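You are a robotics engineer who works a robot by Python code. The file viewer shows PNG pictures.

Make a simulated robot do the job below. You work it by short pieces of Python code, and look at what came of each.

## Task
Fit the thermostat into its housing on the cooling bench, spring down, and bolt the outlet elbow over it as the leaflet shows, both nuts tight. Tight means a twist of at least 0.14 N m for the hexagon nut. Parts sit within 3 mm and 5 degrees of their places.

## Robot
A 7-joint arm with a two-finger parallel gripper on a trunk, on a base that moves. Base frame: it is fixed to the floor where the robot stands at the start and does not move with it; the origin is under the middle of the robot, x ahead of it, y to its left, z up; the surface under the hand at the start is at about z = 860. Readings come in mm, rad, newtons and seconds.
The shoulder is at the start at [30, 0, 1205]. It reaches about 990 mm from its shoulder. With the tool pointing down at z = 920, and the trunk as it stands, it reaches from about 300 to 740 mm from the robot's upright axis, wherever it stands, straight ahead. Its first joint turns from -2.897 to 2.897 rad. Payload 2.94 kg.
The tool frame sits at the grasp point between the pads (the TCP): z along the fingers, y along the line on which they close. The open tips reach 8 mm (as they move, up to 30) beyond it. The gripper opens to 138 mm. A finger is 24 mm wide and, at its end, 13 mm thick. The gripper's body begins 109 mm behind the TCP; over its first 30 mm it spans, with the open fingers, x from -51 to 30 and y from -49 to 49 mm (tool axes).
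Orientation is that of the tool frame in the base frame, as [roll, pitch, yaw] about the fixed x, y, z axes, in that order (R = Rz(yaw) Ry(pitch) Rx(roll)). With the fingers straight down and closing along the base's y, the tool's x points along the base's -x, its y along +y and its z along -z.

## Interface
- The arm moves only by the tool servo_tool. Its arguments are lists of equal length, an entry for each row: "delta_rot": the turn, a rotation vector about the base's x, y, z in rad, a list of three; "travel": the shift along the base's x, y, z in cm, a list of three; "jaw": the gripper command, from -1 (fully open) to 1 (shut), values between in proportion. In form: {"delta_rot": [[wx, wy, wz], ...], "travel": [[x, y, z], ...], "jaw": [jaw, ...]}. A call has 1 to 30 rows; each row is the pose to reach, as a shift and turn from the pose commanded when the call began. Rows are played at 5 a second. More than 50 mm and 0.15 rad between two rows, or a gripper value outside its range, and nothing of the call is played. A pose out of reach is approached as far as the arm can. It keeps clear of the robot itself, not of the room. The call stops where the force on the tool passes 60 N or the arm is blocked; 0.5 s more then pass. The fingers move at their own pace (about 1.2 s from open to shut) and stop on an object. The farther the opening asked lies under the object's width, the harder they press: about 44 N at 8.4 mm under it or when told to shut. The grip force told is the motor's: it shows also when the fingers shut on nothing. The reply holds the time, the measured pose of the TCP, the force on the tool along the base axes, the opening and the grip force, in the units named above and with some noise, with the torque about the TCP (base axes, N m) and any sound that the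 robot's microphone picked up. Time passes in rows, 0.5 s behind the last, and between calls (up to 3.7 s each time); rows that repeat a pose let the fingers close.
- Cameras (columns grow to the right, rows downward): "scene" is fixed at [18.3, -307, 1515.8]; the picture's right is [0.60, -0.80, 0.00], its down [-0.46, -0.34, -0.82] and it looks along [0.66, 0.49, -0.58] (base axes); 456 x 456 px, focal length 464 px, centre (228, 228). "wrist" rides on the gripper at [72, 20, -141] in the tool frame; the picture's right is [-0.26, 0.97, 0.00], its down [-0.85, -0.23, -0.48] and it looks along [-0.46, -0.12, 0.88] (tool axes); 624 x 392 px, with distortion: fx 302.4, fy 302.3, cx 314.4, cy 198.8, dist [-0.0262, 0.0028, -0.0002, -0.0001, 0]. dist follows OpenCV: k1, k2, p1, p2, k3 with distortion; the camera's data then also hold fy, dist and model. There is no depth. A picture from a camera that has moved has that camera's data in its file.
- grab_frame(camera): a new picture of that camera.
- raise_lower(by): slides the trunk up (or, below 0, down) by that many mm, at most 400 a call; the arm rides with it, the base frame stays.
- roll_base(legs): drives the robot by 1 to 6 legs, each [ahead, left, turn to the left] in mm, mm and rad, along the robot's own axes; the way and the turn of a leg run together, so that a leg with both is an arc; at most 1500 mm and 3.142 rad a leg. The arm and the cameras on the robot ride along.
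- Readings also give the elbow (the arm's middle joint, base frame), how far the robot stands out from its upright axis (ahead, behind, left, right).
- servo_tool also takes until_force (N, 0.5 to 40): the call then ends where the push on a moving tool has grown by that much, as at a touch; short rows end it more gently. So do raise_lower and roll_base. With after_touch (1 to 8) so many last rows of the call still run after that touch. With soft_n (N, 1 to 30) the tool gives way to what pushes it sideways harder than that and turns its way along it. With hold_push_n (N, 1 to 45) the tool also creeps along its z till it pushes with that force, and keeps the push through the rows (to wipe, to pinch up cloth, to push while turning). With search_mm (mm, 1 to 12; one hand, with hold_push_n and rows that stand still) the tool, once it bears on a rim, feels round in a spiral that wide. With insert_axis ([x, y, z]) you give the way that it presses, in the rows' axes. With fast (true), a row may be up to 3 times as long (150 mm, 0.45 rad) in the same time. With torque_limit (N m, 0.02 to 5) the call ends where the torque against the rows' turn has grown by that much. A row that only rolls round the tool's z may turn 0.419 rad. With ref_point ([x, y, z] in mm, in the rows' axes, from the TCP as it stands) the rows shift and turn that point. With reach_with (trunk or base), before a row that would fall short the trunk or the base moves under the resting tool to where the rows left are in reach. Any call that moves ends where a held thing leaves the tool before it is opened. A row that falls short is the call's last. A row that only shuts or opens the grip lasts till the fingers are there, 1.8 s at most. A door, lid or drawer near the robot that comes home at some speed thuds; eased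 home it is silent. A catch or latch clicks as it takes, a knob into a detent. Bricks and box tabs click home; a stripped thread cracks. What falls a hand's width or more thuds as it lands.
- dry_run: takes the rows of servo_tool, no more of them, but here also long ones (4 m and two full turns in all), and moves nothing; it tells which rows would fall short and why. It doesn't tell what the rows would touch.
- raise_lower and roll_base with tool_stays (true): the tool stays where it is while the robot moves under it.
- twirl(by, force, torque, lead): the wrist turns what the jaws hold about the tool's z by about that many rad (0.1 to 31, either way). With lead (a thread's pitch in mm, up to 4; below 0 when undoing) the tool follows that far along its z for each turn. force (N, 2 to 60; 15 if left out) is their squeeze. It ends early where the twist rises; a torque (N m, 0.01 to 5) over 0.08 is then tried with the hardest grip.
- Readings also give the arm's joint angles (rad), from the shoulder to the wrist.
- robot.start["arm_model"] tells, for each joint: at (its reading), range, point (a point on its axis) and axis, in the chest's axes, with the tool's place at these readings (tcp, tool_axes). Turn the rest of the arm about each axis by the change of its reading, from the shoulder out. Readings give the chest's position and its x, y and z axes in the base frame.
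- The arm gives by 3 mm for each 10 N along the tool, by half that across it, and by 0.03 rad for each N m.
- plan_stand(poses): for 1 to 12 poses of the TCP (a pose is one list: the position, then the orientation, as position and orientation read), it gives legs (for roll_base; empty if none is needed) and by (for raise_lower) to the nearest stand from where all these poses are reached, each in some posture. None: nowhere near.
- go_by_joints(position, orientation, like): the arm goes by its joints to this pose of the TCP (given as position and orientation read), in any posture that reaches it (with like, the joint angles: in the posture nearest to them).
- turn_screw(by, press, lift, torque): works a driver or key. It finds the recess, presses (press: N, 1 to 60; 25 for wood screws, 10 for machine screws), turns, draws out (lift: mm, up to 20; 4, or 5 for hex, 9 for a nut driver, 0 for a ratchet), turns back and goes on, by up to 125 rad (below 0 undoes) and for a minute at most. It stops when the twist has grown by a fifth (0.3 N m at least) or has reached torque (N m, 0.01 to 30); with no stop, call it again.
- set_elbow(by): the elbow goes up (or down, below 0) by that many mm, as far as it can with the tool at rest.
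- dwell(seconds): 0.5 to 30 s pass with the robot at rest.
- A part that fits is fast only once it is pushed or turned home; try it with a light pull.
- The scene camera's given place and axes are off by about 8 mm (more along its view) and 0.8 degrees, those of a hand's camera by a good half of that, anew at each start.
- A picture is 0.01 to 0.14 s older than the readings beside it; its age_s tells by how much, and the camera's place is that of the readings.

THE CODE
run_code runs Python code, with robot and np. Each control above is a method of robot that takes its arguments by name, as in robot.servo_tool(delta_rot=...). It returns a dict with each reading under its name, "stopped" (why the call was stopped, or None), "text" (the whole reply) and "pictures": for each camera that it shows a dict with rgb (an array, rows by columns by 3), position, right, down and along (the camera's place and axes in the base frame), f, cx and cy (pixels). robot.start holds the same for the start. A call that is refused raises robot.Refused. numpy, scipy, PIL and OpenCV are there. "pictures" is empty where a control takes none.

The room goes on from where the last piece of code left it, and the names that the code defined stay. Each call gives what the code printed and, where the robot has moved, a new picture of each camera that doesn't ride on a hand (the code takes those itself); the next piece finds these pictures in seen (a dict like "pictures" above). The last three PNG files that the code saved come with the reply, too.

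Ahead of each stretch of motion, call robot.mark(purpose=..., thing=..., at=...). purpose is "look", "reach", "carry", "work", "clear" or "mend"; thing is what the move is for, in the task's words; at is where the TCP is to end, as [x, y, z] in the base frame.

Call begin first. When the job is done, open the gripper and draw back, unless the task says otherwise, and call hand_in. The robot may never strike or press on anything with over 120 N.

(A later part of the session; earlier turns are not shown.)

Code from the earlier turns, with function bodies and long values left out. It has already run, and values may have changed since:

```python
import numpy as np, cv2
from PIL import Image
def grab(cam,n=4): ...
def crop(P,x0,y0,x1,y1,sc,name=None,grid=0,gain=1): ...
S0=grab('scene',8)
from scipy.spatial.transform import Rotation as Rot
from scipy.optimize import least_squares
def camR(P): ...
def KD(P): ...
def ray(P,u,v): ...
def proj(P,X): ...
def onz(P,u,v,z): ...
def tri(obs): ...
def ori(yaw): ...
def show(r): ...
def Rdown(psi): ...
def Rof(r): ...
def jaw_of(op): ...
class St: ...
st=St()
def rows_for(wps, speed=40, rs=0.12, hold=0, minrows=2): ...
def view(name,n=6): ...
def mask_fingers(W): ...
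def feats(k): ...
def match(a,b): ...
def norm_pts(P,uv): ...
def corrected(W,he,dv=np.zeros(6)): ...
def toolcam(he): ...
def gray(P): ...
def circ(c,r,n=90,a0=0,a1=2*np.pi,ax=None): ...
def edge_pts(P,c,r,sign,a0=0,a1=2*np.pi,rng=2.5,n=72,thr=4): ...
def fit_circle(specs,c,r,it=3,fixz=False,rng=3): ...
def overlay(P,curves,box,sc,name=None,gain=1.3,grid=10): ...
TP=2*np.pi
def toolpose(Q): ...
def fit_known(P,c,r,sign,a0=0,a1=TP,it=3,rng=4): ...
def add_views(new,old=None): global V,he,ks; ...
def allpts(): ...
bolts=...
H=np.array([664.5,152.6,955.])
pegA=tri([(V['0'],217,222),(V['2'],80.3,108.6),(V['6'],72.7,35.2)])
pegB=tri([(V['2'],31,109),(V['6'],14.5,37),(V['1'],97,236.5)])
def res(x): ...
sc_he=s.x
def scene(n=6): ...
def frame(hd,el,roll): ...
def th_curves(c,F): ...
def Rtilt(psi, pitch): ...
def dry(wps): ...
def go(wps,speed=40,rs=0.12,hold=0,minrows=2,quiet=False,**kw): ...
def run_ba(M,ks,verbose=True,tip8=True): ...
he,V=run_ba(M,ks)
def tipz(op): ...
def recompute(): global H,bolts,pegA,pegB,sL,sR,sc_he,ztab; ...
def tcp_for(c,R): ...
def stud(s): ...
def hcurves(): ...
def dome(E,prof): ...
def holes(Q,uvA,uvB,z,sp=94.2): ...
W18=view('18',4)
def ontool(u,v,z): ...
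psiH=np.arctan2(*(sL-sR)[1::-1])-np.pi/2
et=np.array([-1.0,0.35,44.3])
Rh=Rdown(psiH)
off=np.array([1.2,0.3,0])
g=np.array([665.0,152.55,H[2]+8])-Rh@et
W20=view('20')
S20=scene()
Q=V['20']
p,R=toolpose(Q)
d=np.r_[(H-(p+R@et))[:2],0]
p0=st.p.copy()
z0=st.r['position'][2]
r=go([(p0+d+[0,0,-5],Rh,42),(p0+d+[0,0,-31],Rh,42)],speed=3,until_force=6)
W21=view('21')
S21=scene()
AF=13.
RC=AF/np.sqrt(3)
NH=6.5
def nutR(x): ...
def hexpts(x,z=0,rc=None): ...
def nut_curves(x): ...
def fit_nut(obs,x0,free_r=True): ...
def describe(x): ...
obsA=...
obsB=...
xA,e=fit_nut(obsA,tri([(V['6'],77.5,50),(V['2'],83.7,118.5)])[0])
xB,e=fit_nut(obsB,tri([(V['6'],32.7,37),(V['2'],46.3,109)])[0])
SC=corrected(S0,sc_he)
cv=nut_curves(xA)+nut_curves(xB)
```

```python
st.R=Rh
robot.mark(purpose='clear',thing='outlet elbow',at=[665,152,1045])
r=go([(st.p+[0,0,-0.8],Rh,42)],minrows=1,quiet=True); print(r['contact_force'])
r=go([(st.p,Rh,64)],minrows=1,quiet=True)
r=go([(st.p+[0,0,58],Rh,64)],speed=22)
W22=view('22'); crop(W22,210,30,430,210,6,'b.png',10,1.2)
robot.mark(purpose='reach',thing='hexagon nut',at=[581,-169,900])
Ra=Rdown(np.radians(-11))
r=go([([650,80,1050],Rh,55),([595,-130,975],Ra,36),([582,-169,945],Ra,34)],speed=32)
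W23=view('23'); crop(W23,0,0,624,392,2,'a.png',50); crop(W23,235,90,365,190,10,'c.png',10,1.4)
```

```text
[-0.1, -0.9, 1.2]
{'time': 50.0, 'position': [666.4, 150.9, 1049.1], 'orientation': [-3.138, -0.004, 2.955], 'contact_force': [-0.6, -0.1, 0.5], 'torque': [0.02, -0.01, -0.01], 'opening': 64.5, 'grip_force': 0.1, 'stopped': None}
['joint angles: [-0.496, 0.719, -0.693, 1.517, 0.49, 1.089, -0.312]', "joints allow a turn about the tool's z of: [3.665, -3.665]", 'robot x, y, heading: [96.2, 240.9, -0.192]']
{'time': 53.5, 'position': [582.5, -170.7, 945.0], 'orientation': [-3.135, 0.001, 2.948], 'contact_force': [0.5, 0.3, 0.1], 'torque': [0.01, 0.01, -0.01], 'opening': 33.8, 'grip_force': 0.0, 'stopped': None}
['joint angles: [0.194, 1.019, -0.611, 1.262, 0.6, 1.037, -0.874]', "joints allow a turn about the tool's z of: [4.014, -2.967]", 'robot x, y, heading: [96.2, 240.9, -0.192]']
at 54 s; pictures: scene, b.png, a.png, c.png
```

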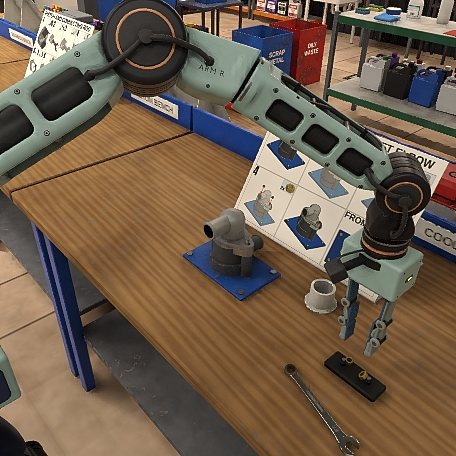

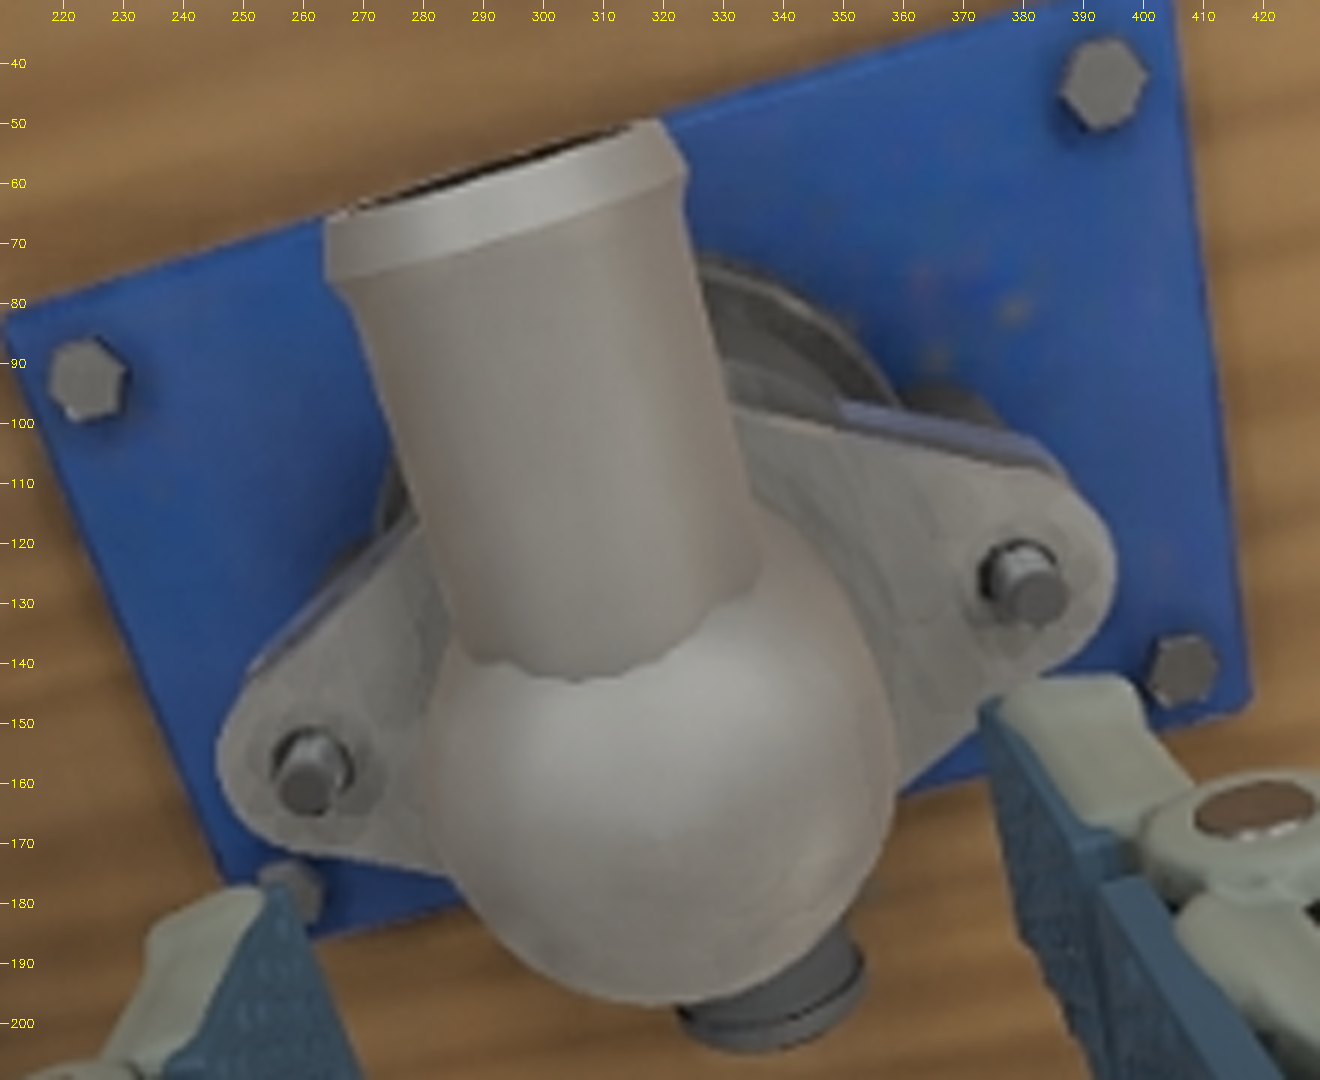

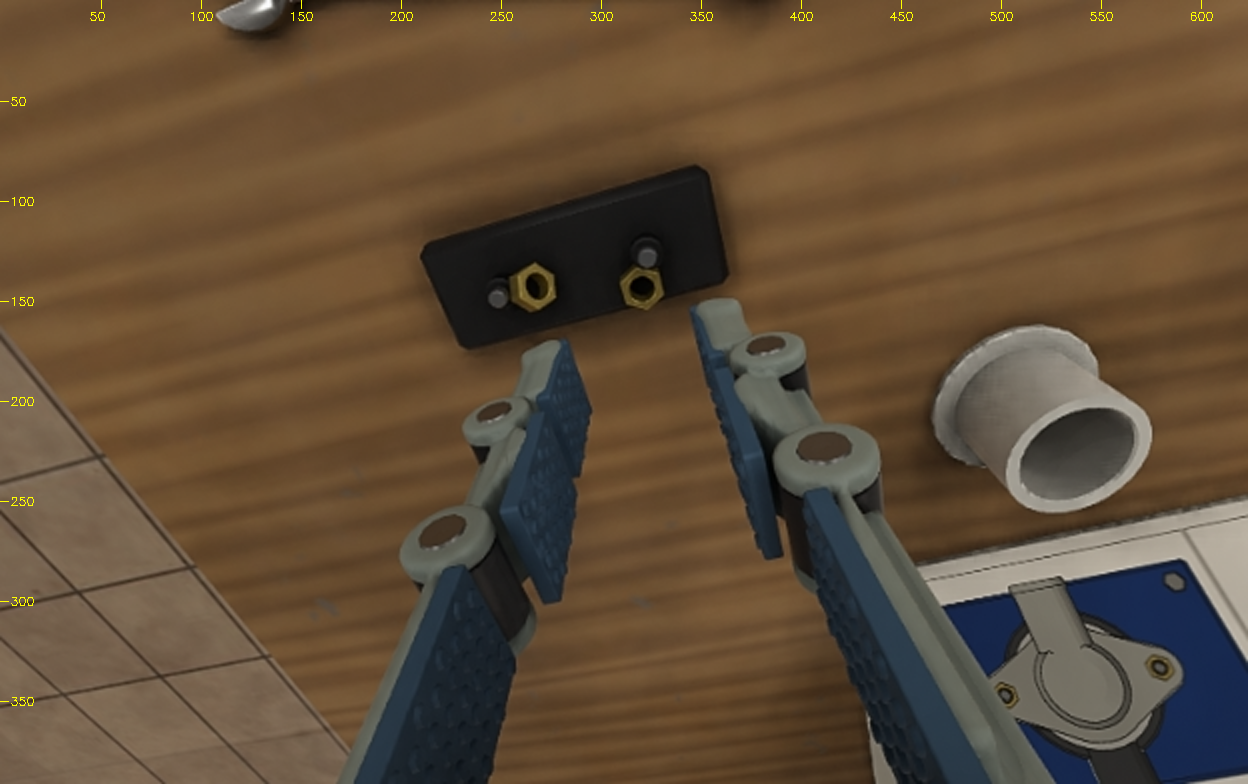

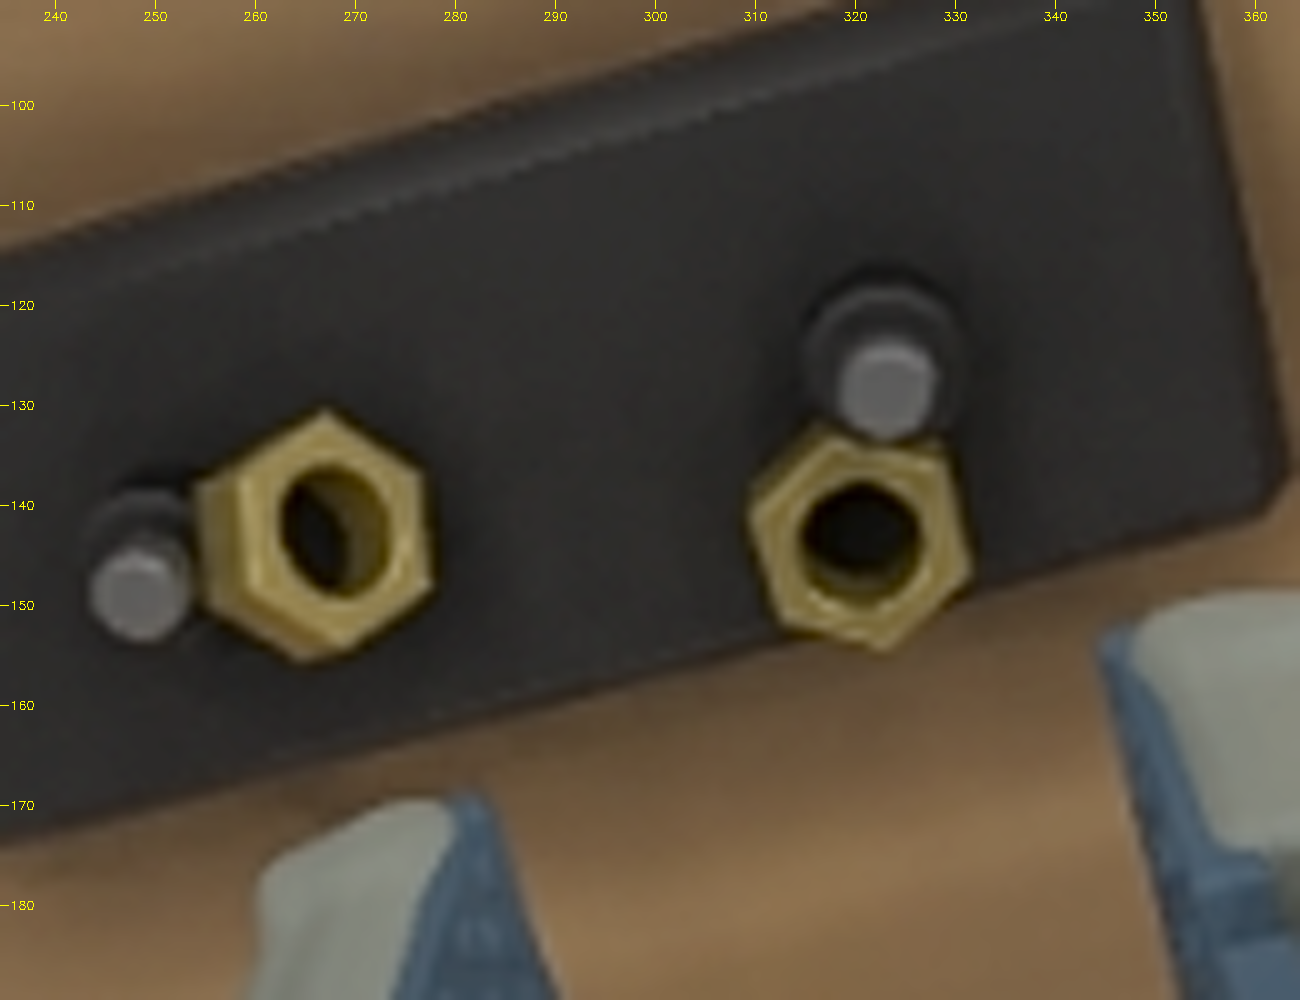

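```python
add_views(['22','23'],['0','1','2','3','6','20']); recompute()
Q=V['23']
obsA=[(V['6'],obsA[0][1]),(V['2'],obsA[1][1]),(Q,[(317,133.7),(309.3,141.8),(312.7,152),(323,154.6),(332,146.5),(328.3,135.6)])]
obsB=[(V['6'],obsB[0][1]),(V['2'],obsB[1][1]),(Q,[(267,130.3),(258.5,137.5),(259.5,149.3),(269,154.8),(277.8,148),(276.7,136.5)])]
xA,e=fit_nut(obsA,xA[:3]); describe(xA);print(e)
xB,e=fit_nut(obsB,xB[:3]); describe(xB);print(e)
pA=tri([(V['2'],80.3,108.6),(V['6'],72.7,35.2),(Q,323.2,128.5)]);pB=tri([(V['2'],31,109),(V['6'],14.5,37),(Q,248.4,149.3)]);print(pA,pB);pA=pA[0];pB=pB[0]
print('holder corners',tri([(V['2'],117,123),(V['6'],118,57),(Q,360,139)]),tri([(V['2'],105,90),(V['6'],103,13),(Q,349,88)]))
zc=onz(Q,323,125.3,875); print(zc)
def peg(p,zc=875.5): return [circ(p,3,20),circ([p[0],p[1],zc],5,24),circ([p[0],p[1],869],5,24)]
cv=nut_curves(xA)+nut_curves(xB)+peg(pA)+peg(pB)
Image.fromarray(np.vstack([overlay(Q,cv,(235,110,345,165),12),overlay(V['6'],cv,(0,15,110,70),12)])).save('a.png')
Q2=V['22']
tL=fit_circle([(Q2,1,0,TP)],onz(Q2,381.7,129,957),3.4,rng=1.5,fixz=True); print(tL)
for z in [955,957,959]: print(z,onz(Q2,381.8,129,z),onz(Q2,260.3,161,z))
print(holes(Q2,(261.3,157.3),(379.5,126),947))
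```

```text
he [-3.36 -5.14 15.74] [0.3  0.02 2.4 ] sd [0.26 0.7  1.27] [1.49 1.2  1.18]
0 [-0.67  0.17 -0.01] [ 0.78  0.37 -0.3 ]
1 [ 0.49 -0.18 -0.33] [ 1.12  1.52 -1.08]
2 [ 0.33 -0.29 -0.87] [ 0.52 -0.54  0.17]
3 [0.85 0.89 0.3 ] [ 0.59 -1.24 -1.24]
4 [-0.69 -0.99  0.7 ] [ 0.47 -0.27 -0.83]
6 [-0.16 -0.8   0.18] [-0.28 -1.38  0.64]
7 [-0.64  0.17  0.39] [ 0.36  1.19 -1.07]
8 [0.47 0.08 0.11] [-0.84 -0.44  2.01]
15 [ 0.03 -0.24  0.16] [-1.81  1.63  0.6 ]
16 [-0.46  0.23 -0.01] [ 0.01 -0.75 -0.12]
20 [ 0.31  0.07 -0.25] [ 1.47 -0.9   0.54]
22 [ 0.22  0.97 -0.15] [ 0.15  0.58 -0.15]
23 [-0.08 -0.08 -0.23] [-1.36  1.21  0.47]
pads [11.82  7.99 28.06 22.01] med 0.3826665762717592
tab 859.330720689351 H [665.   152.23 939.12] 37.93226921476246 (array([665.23, 152.33, 933.4 ]), np.float64(21.845430976413905), np.float64(0.15166230651756152), [72, 72, 68, 71]) sL [673.34 198.76 956.25] sR (array([655.82, 106.15, 955.96]), array([1.48, 0.54, 0.84, 1.08]))
[  35.35 -305.46 1508.7 ] 0.8453844977594258
top [ 574.85 -166.11  877.  ] tilt 5.9 toward 100.2 flats (heading,elev) [(np.float64(19.6), np.float64(-1.0)), (np.float64(79.6), np.float64(-5.6)), (np.float64(139.8), np.float64(-4.6))] [7.57]
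0.2783059745580973
top [ 558.04 -195.72  880.54] tilt 44.2 toward 91.3 flats (heading,elev) [(np.float64(50.3), np.float64(-36.3)), (np.float64(128.0), np.float64(-38.0)), (np.float64(180.0), np.float64(-1.3))] [7.81]
0.40703833455503596
(array([ 564.43, -159.31,  883.34]), array([0.33, 0.15, 0.19])) (array([ 555.08, -208.33,  883.94]), array([0.49, 0.25, 0.26]))
holder corners (array([ 586.79, -141.09,  866.16]), array([0.41, 0.65, 0.32])) (array([ 552.65, -135.02,  869.08]), array([0.56, 0.3 , 0.57]))
[ 564.84 -159.35  875.  ]
(array([673.9 , 198.75, 957.  ]), np.float64(3.5122382340974156), np.float64(0.07690922007548018), [58])
955 [674.08 198.28 955.  ] [656.75 105.36 955.  ]
957 [673.4  198.12 957.  ] [656.22 106.04 957.  ]
959 [672.71 197.95 959.  ] [655.69 106.73 959.  ]
(array([656.73, 105.24, 948.45]), array([673.73, 197.89, 948.45]))
at 54 s; pictures: a.png
```

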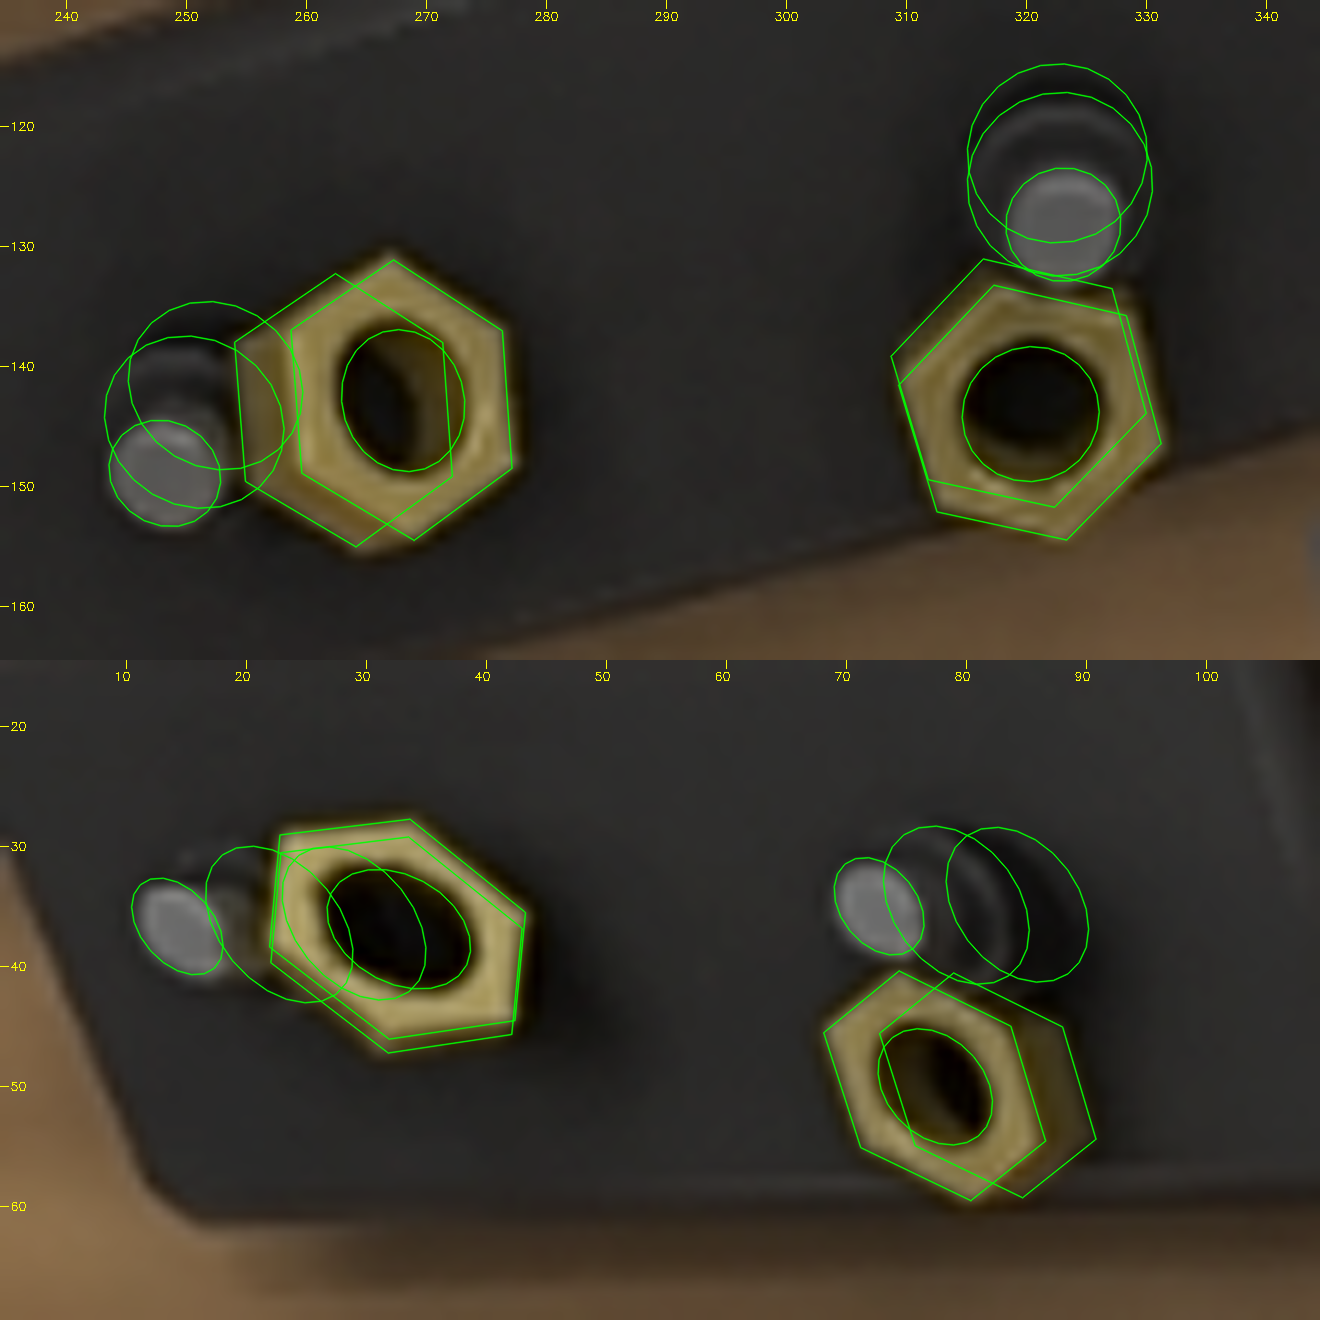

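```python
def tip_from(W,op,pts):
    T=toolcam(he)
    s=least_squares(lambda x:(proj(T,[[11.8+x[1],-op/2+x[2],x[0]],[-11.8+x[1],-op/2+x[2],x[0]],[11.8+x[1],op/2+x[2],x[0]]])-np.array(pts)).ravel(),[28,0,0]); return s.x,s.fun
print(tip_from(W23,33.8,[(283,168.3),(296,205),(344.3,153.3)]))
p,R=toolpose(V['23']); off=st.p-p; print(off,Rot.from_matrix(R@st.R.T).as_rotvec()*1000)
nA=onz(V['23'],320.5,143.9,876.5); print(nA)
Ra=Rdown(np.radians(-10.4)); g=nA-Ra@[7.2,0,22.5]
robot.mark(purpose='reach',thing='hexagon nut',at=g.tolist())
r=go([(g+off+[0,0,22],Ra,24),(g+off+[0,0,8],Ra,22)],speed=10,until_force=3)
W24=view('24'); T=dict(toolcam(he)); T['rgb']=W24['rgb']; crop(W24,260,120,380,215,11,'a.png',10,1.4)
Q=corrected(W24,he); p,R=toolpose(Q); print(R.T@(nA-p),proj(Q,nA))
```

```text
(array([27.07,  1.16,  0.33]), array([ 0.24,  0.26, -0.14,  0.08, -0.1 , -0.32]))
[ 0.4   1.83 -0.43] [-5.51 -1.13 -1.94]
[ 574.97 -166.06  876.5 ]
{'time': 55.6, 'position': [582.5, -166.8, 905.6], 'orientation': [-3.141, -0.003, 2.965], 'contact_force': [-0.4, -0.7, -0.2], 'torque': [-0.02, -0.01, -0.01], 'opening': 23.4, 'grip_force': 0.0, 'stopped': None}
['joint angles: [0.204, 1.072, -0.576, 1.265, 0.613, 0.979, -0.892]', "joints allow a turn about the tool's z of: [4.189, -2.967]", 'robot x, y, heading: [96.2, 240.9, -0.192]']
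[ 5.19 -0.51 30.33] [[315.55 171.74]]
at 56 s; pictures: scene, a.png
```

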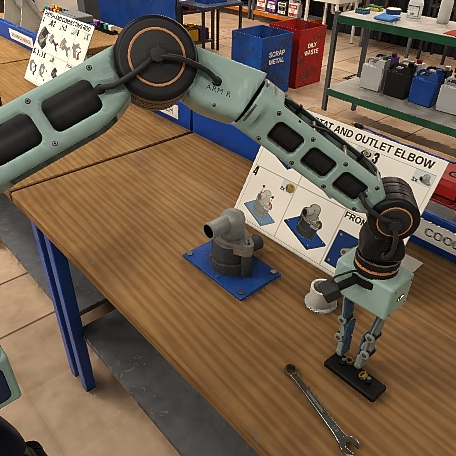

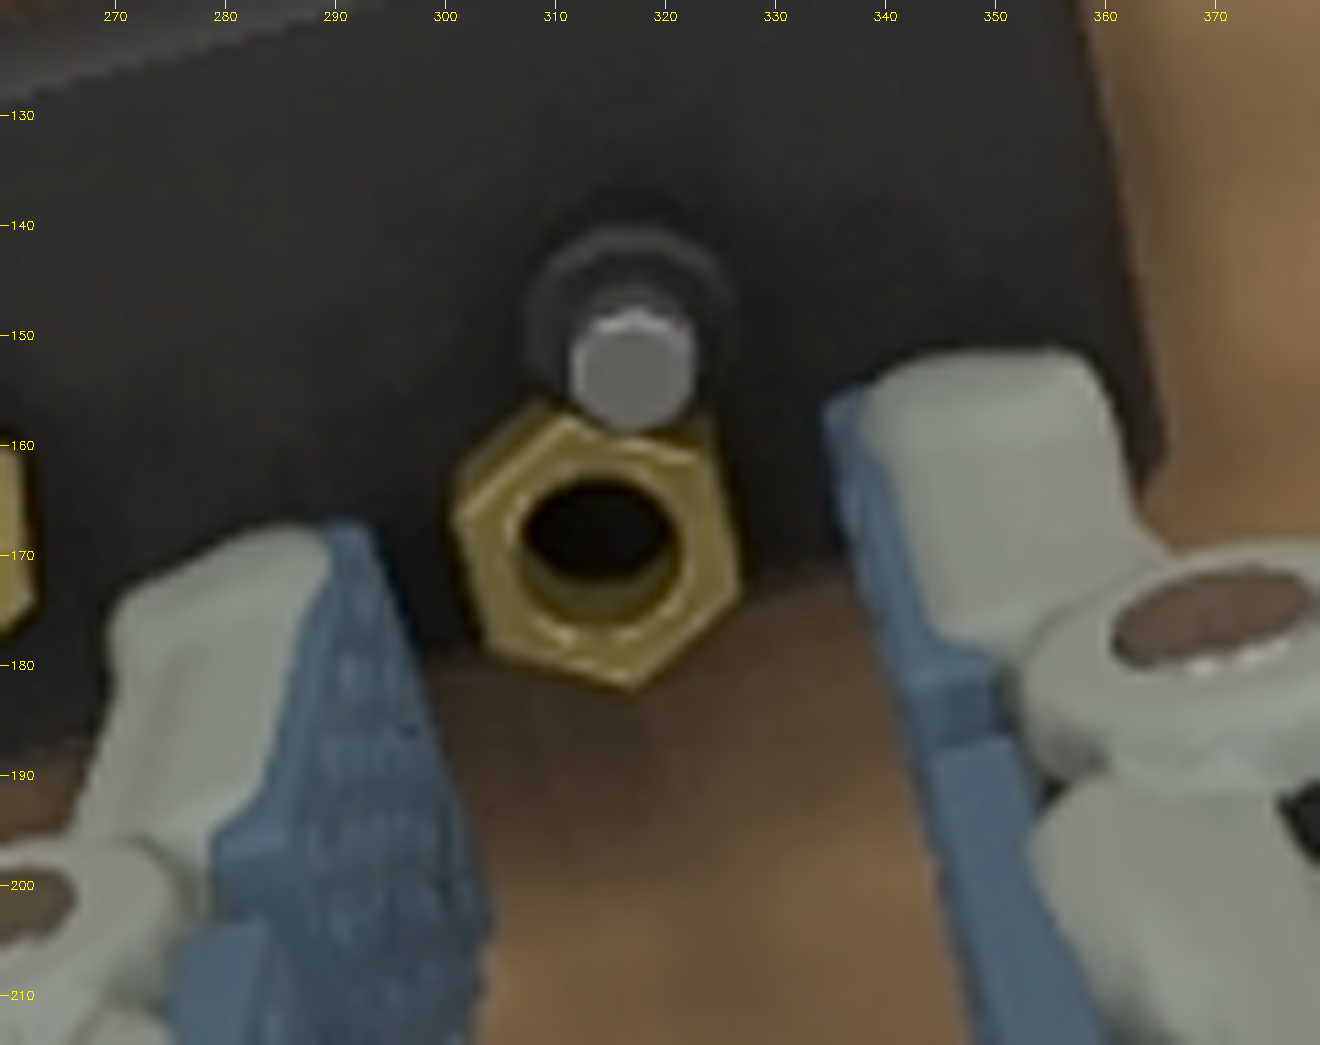

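```python
n_t=ontool(314.2,169.7,30.3); print(n_t,ontool(316.8,149,29.3))
d=Ra@np.array([n_t[0]-6.9,n_t[1],0]); z0=st.r['position'][2]; p0=st.p.copy()
r=go([(p0+d+[0,0,-3],Ra,22),(p0+d+[0,0,-11],Ra,22)],speed=1.6,until_force=2.5); st.R=Ra
print('down',z0-r['position'][2])
W25=view('25',4); crop(W25,260,120,380,215,11,'a.png',10,1.4)
```

```text
[ 6.58 -0.92 30.3 ] [18.13  3.65 29.3 ]
{'time': 57.5, 'position': [582.8, -167.3, 900.3], 'orientation': [-3.141, -0.003, 2.965], 'contact_force': [0.2, -0.2, 0.1], 'torque': [-0.02, 0.01, -0.05], 'opening': 23.4, 'grip_force': 0.0, 'stopped': "stopped in row 7: the force on the tool changed by as much as was asked; the commanded pose now lies on the row's line, as far along as the tool got"}
['joint angles: [0.209, 1.082, -0.569, 1.26, 0.613, 0.974, -0.894]', "joints allow a turn about the tool's z of: [4.189, -2.967]", 'robot x, y, heading: [96.2, 240.9, -0.192]', "stopped in row 7: the force on the tool changed by as much as was asked; the commanded pose now lies on the row's line, as far along as the tool got"]
down 5.300000000000068
at 58 s; pictures: scene, a.png
```

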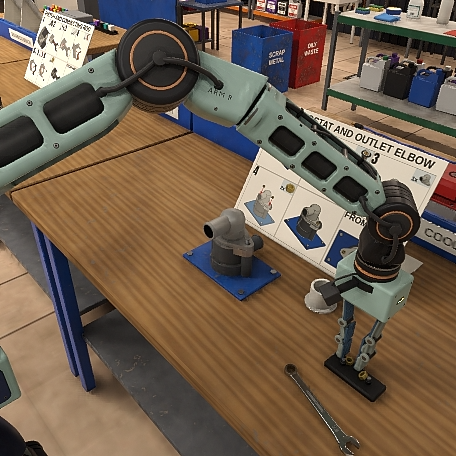

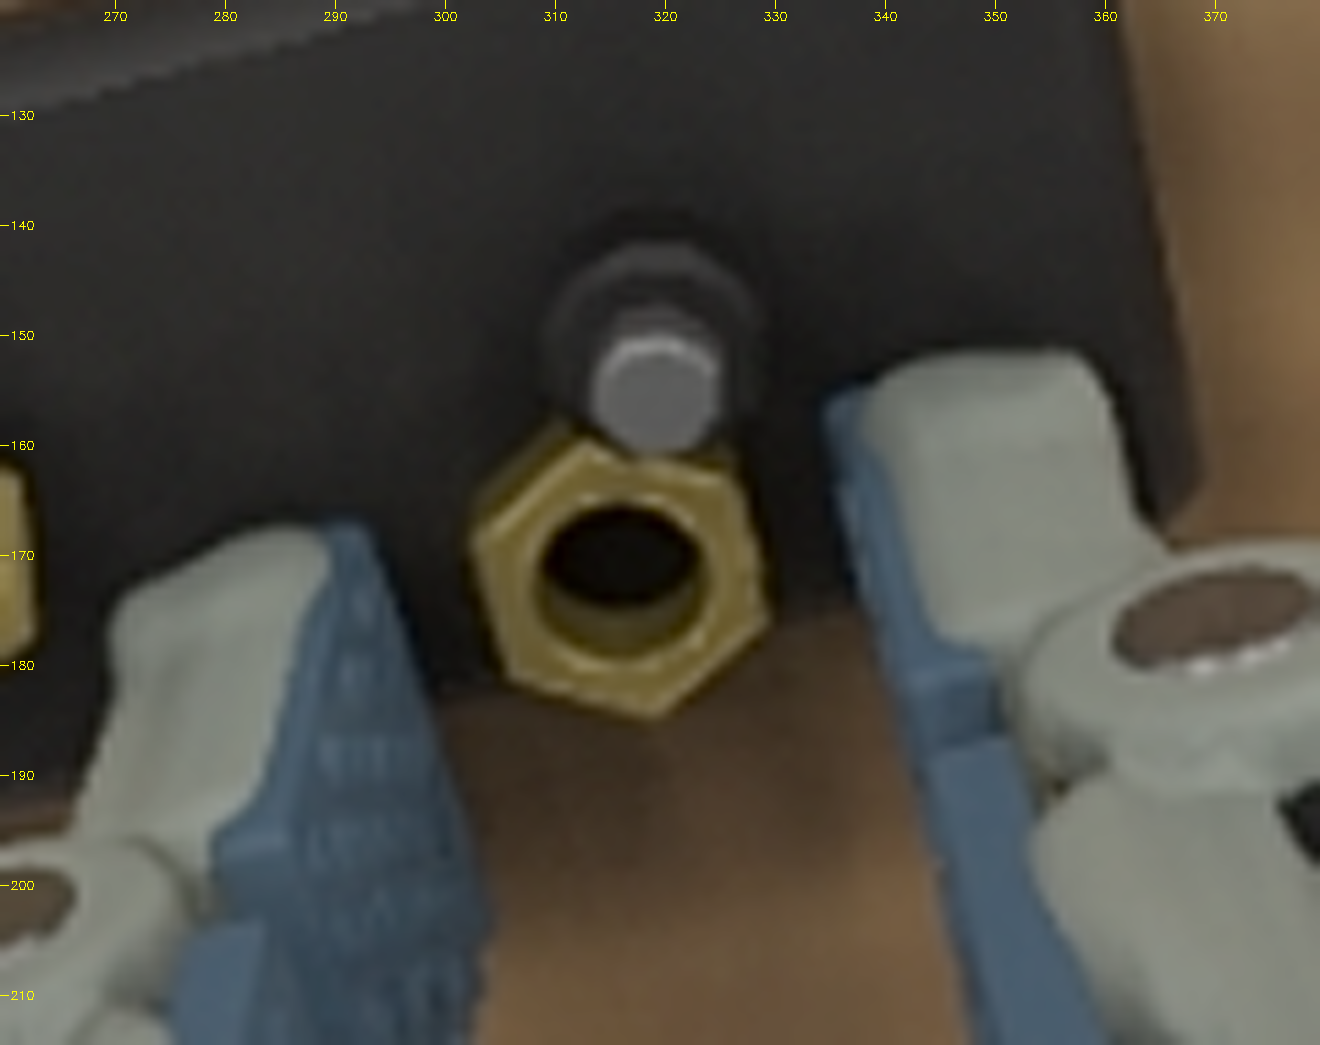

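```python
r=go([(st.p+[0,0,0.4],Ra,7)],minrows=1,hold=1)
W26=view('26',4)
robot.mark(purpose='carry',thing='hexagon nut',at=[656,99,990])
if 10<r['opening']<15:
    r=go([(st.p+[1,0,20],Ra,7)],speed=8)
    W27=view('27',8)
    Image.fromarray(np.hstack([crop(W26,280,135,360,215,9,None,10,1.4),crop(W27,280,135,360,215,9,None,10,1.4)])).save('a.png')
else: crop(W26,260,120,380,215,11,'a.png',10,1.4)
```

```text
{'time': 58.7, 'position': [582.8, -167.2, 900.3], 'orientation': [-3.141, -0.003, 2.965], 'contact_force': [0.2, 1.0, 0.7], 'torque': [0.01, -0.02, -0.02], 'opening': 13.4, 'grip_force': 25.6, 'stopped': None}
['joint angles: [0.209, 1.082, -0.569, 1.26, 0.613, 0.972, -0.894]', "joints allow a turn about the tool's z of: [4.189, -2.967]", 'robot x, y, heading: [96.2, 240.9, -0.192]']
{'time': 60.2, 'position': [584.4, -167.2, 921.1], 'orientation': [-3.141, -0.003, 2.965], 'contact_force': [0.1, -0.2, -0.2], 'torque': [0.01, -0.01, -0.03], 'opening': 13.4, 'grip_force': 25.4, 'stopped': None}
['joint angles: [0.204, 1.051, -0.579, 1.26, 0.595, 1.004, -0.883]', "joints allow a turn about the tool's z of: [4.189, -2.967]", 'robot x, y, heading: [96.2, 240.9, -0.192]']
at 60 s; pictures: scene, a.png
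```

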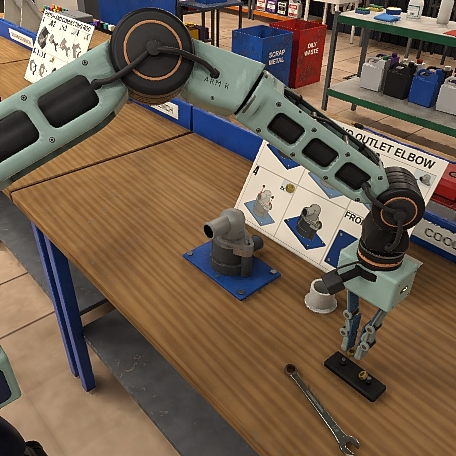

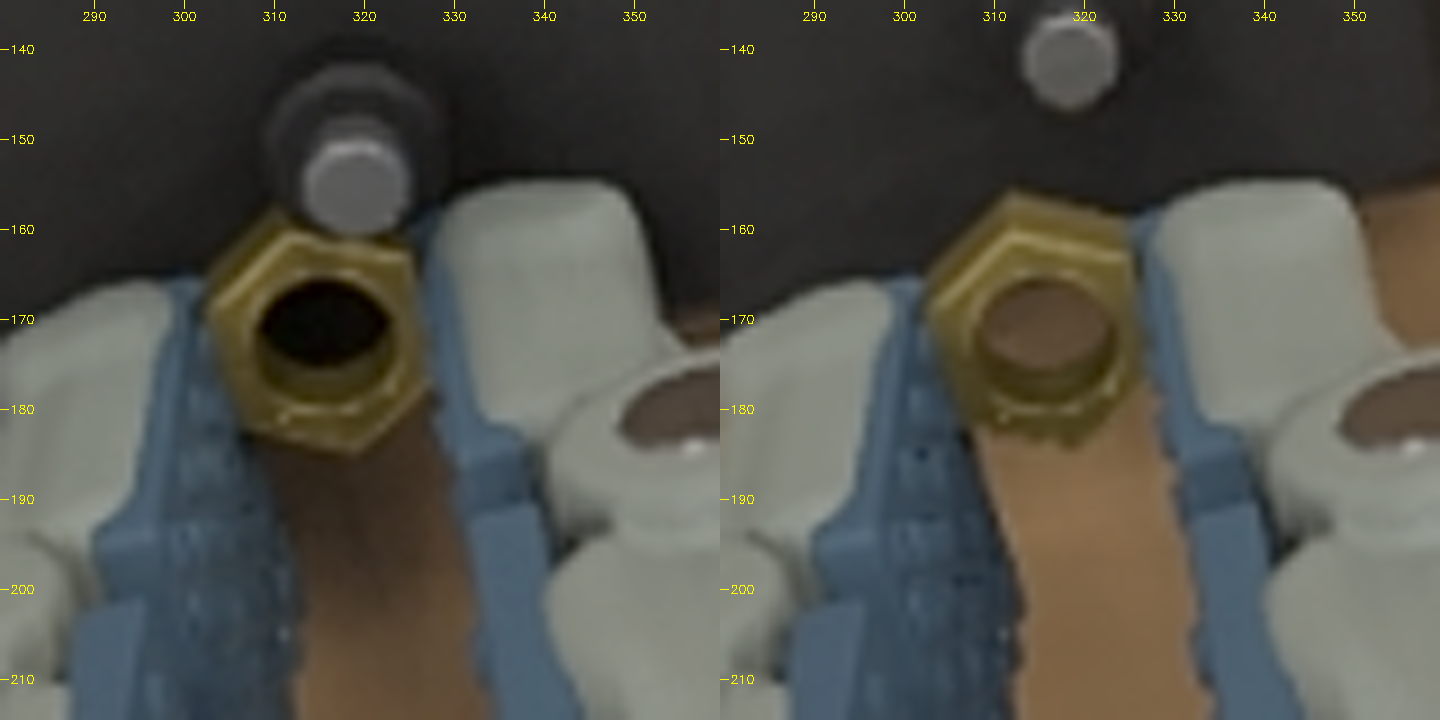

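```python
T=dict(toolcam(he))
def onx(u,v,x):
    o,d=ray(T,u,v); return o+d*(x-o[0])/d[0]
for x in [11,12,13,14,15]:
    print(x,'knuckle1',onx(404.3,167,x),onx(227.7,210,x),'rim',onx(424.5,167,x),'knuckle2',onx(442.5,217,x),onx(196.5,272,x),'tip',onx(386,146,x))
print(onx(424.3,168,12)-onx(385.5,174,12))
crop(W18,340,130,500,300,7,'a.png',10,1.3)
Q=corrected(W26,he); print(toolpose(Q)[0])
for z in [23,24,25]: print(ontool(315.6,172.3,z))
```

```text
11 knuckle1 [11.   40.89 -2.65] [ 11.   -41.86  -2.61] rim [11.   48.18 -7.25] knuckle2 [ 11.    41.95 -44.26] [ 11.   -42.28 -44.81] tip [11.   39.18 27.06]
12 knuckle1 [12.   40.47 -4.71] [ 12.   -40.88  -4.67] rim [12.   47.63 -9.24] knuckle2 [ 12.    41.51 -45.63] [ 12.   -41.29 -46.17] tip [12.   38.78 24.49]
13 knuckle1 [13.   40.05 -6.78] [ 13.   -39.9   -6.74] rim [ 13.    47.09 -11.23] knuckle2 [ 13.    41.07 -46.99] [ 13.   -40.3  -47.52] tip [13.   38.39 21.91]
14 knuckle1 [14.   39.63 -8.85] [ 14.   -38.92  -8.81] rim [ 14.    46.54 -13.22] knuckle2 [ 14.    40.63 -48.35] [ 14.   -39.32 -48.87] tip [14.   38.   19.34]
15 knuckle1 [ 15.    39.2  -10.92] [ 15.   -37.94 -10.88] rim [ 15.    46.   -15.21] knuckle2 [ 15.    40.19 -49.72] [ 15.   -38.33 -50.23] tip [15.   37.6  16.77]
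[ 0.   15.43 -3.07]
[ 581.91 -166.81  901.95]
[ 7.93  0.2  23.  ]
[ 7.51  0.1  24.  ]
[ 7.09 -0.01 25.  ]
at 60 s; pictures: a.png
```

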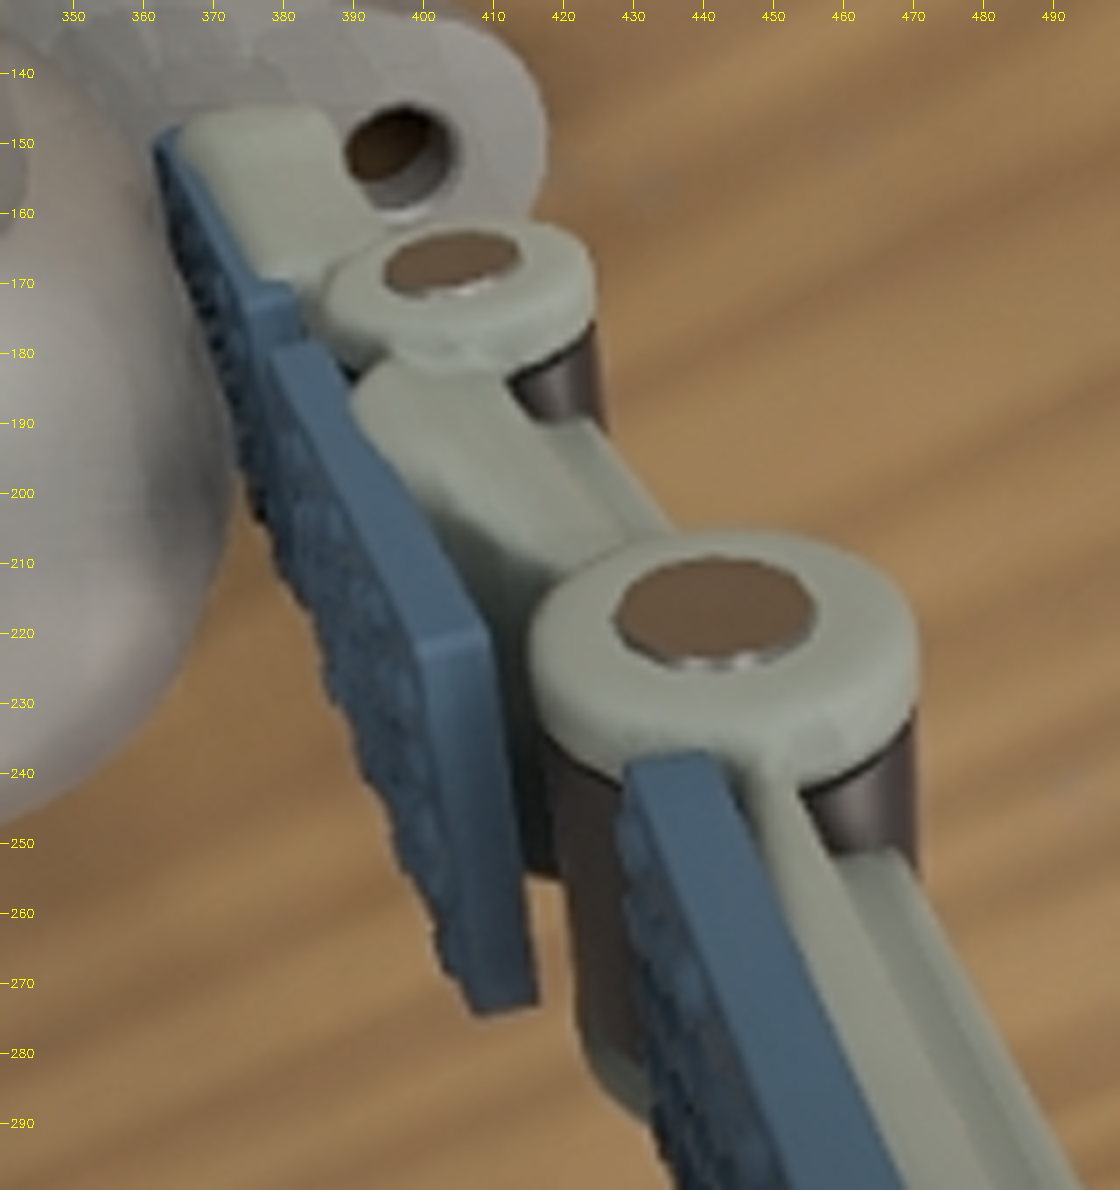

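```python
psiH=-0.184; tH=np.array([-np.sin(psiH),np.cos(psiH),0]); nH=np.array([np.cos(psiH),np.sin(psiH),0])
SR=np.r_[(H-47.1*tH)[:2],957.0]; SL=np.r_[(H+47.1*tH)[:2],957.0]; print(SR,SL)
nt=np.array([7.2,0.0,24.7])   # nut's top centre in the tool frame
psi0=psiH-np.pi/2; Rs=Rdown(psi0+np.radians(40)); off=np.array([0.8,0.5,-0.3])
g=SR+[0,0,6.5]-Rs@nt
robot.mark(purpose='carry',thing='hexagon nut',at=g.tolist())
wps=[([592,-140,975],Rdown(-0.3),7),([635,20,1020],Rdown(-0.85),7),(g+off+[0,-3,24],Rs,7),(g+off+[0,0,10],Rs,7)]
dry(wps+[(g,Rdown(psi0),7),(g,Rdown(psi0-.6),7)])
r=go(wps,speed=28)
W28=view('28',8); crop(W28,0,0,624,392,2,'a.png',50); crop(W28,270,120,370,210,12,'b.png',10,1.3)
```

```text
[656.38 105.93 957.  ] [673.62 198.54 957.  ]
every row is in reach
{'time': 63.3, 'position': [660.8, 98.9, 996.9], 'orientation': [3.141, -0.003, 2.088], 'contact_force': [-0.4, -0.8, 0.1], 'torque': [-0.02, -0.03, 0.0], 'opening': 13.4, 'grip_force': 26.2, 'stopped': None}
['joint angles: [-0.473, 0.871, -0.827, 1.531, 0.705, 1.061, 0.328]', "joints allow a turn about the tool's z of: [2.967, -4.363]", 'robot x, y, heading: [96.2, 240.9, -0.192]']
at 63 s; pictures: scene, a.png, b.png
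```

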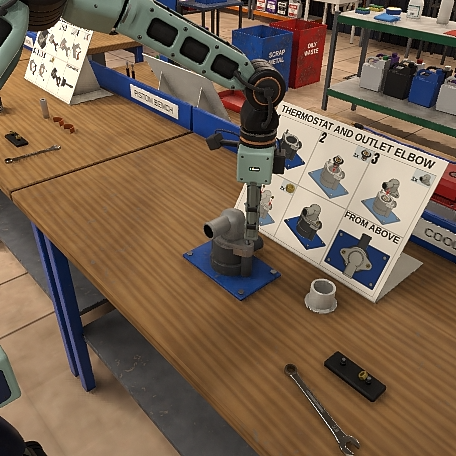

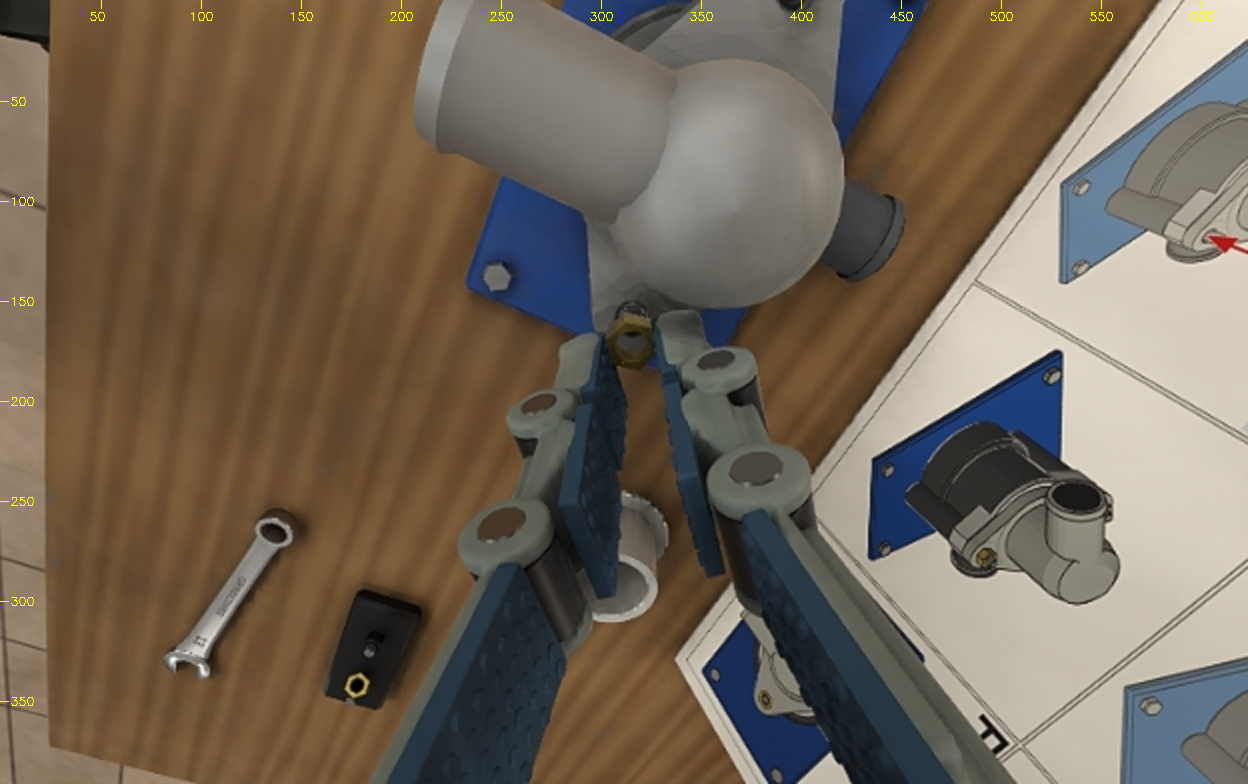

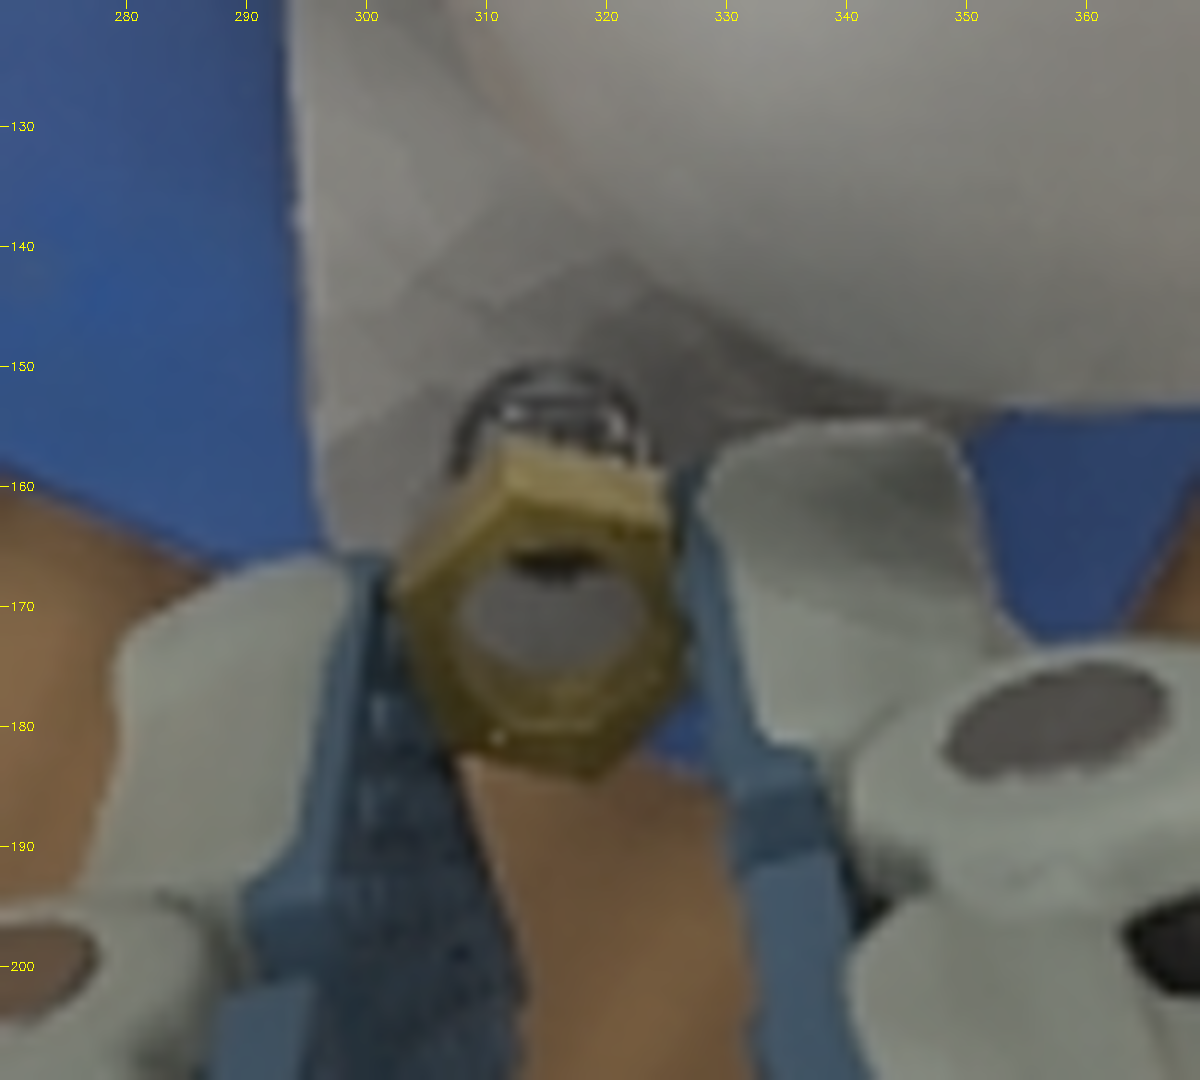

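```python
add_views(['28'],['0','1','2','6','22','23','3'])
Q=V['28']; p,R=toolpose(Q); T=dict(toolcam(he)); T['rgb']=W28['rgb']
print('stud in tool',R.T@(SR-p),'tilt',Rot.from_matrix(R@Rs.T).as_rotvec()*1000, st.p-p)
zs=(R.T@(SR-p))[2]
print('from picture',ontool(315.4,168.3,zs)+[3.4*.97,3.4*.26,0],ontool(315,149.4,zs+9.5)-[4.65*.97,4.65*.26,0],'nut',ontool(315.6,172.3,24.7))
overlay(Q,[circ(SR,3.4,24),circ(SR-[0,0,9.5],4.65,24),circ(p+R@nt,3.9,24),circ(p+R@(nt+[0,0,6.5]),3.9,24)],(290,140,345,195),18,'a.png',grid=5)
```

```text
he [-3.1  -5.23 15.71] [-0.56 -1.11  1.86] sd [0.25 0.69 1.27] [1.22 1.1  1.14]
0 [-0.74  0.23 -0.01] [1.1  0.48 0.04]
1 [ 0.46 -0.   -0.39] [ 1.51  1.62 -0.8 ]
2 [ 0.18 -0.15 -0.95] [ 0.56 -0.81  0.32]
3 [0.78 0.89 0.42] [ 0.58 -1.41 -1.11]
4 [-0.69 -1.03  0.81] [ 0.46 -0.43 -0.7 ]
6 [-0.35 -0.7   0.13] [-0.23 -2.01  0.88]
7 [-0.58  0.18  0.5 ] [ 0.25  1.26 -1.08]
8 [0.49 0.04 0.18] [-0.81 -0.67  1.95]
15 [-0.   -0.16 -0.01] [-1.42  1.7   0.71]
16 [-0.53  0.23 -0.12] [ 0.23 -0.54 -0.21]
20 [ 0.33  0.15 -0.29] [ 1.8  -0.84  0.75]
22 [ 0.23  1.09 -0.19] [0.5  0.57 0.04]
23 [-0.05 -0.1   0.01] [-1.23  1.02  0.57]
28 [ 0.48 -0.68 -0.08] [-0.32  1.2  -1.19]
pads [11.82  7.92 27.94 21.91] med 0.3881593561368353
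stud in tool [ 6.24 -0.68 41.11] tilt [ 0.74  3.98 -0.36] [ 0.52 -0.64 -0.19]
from picture [ 6.06 -0.26 41.11] [ 6.41 -0.36 50.61] nut [ 7.15  0.08 24.7 ]
at 63 s; pictures: a.png
```

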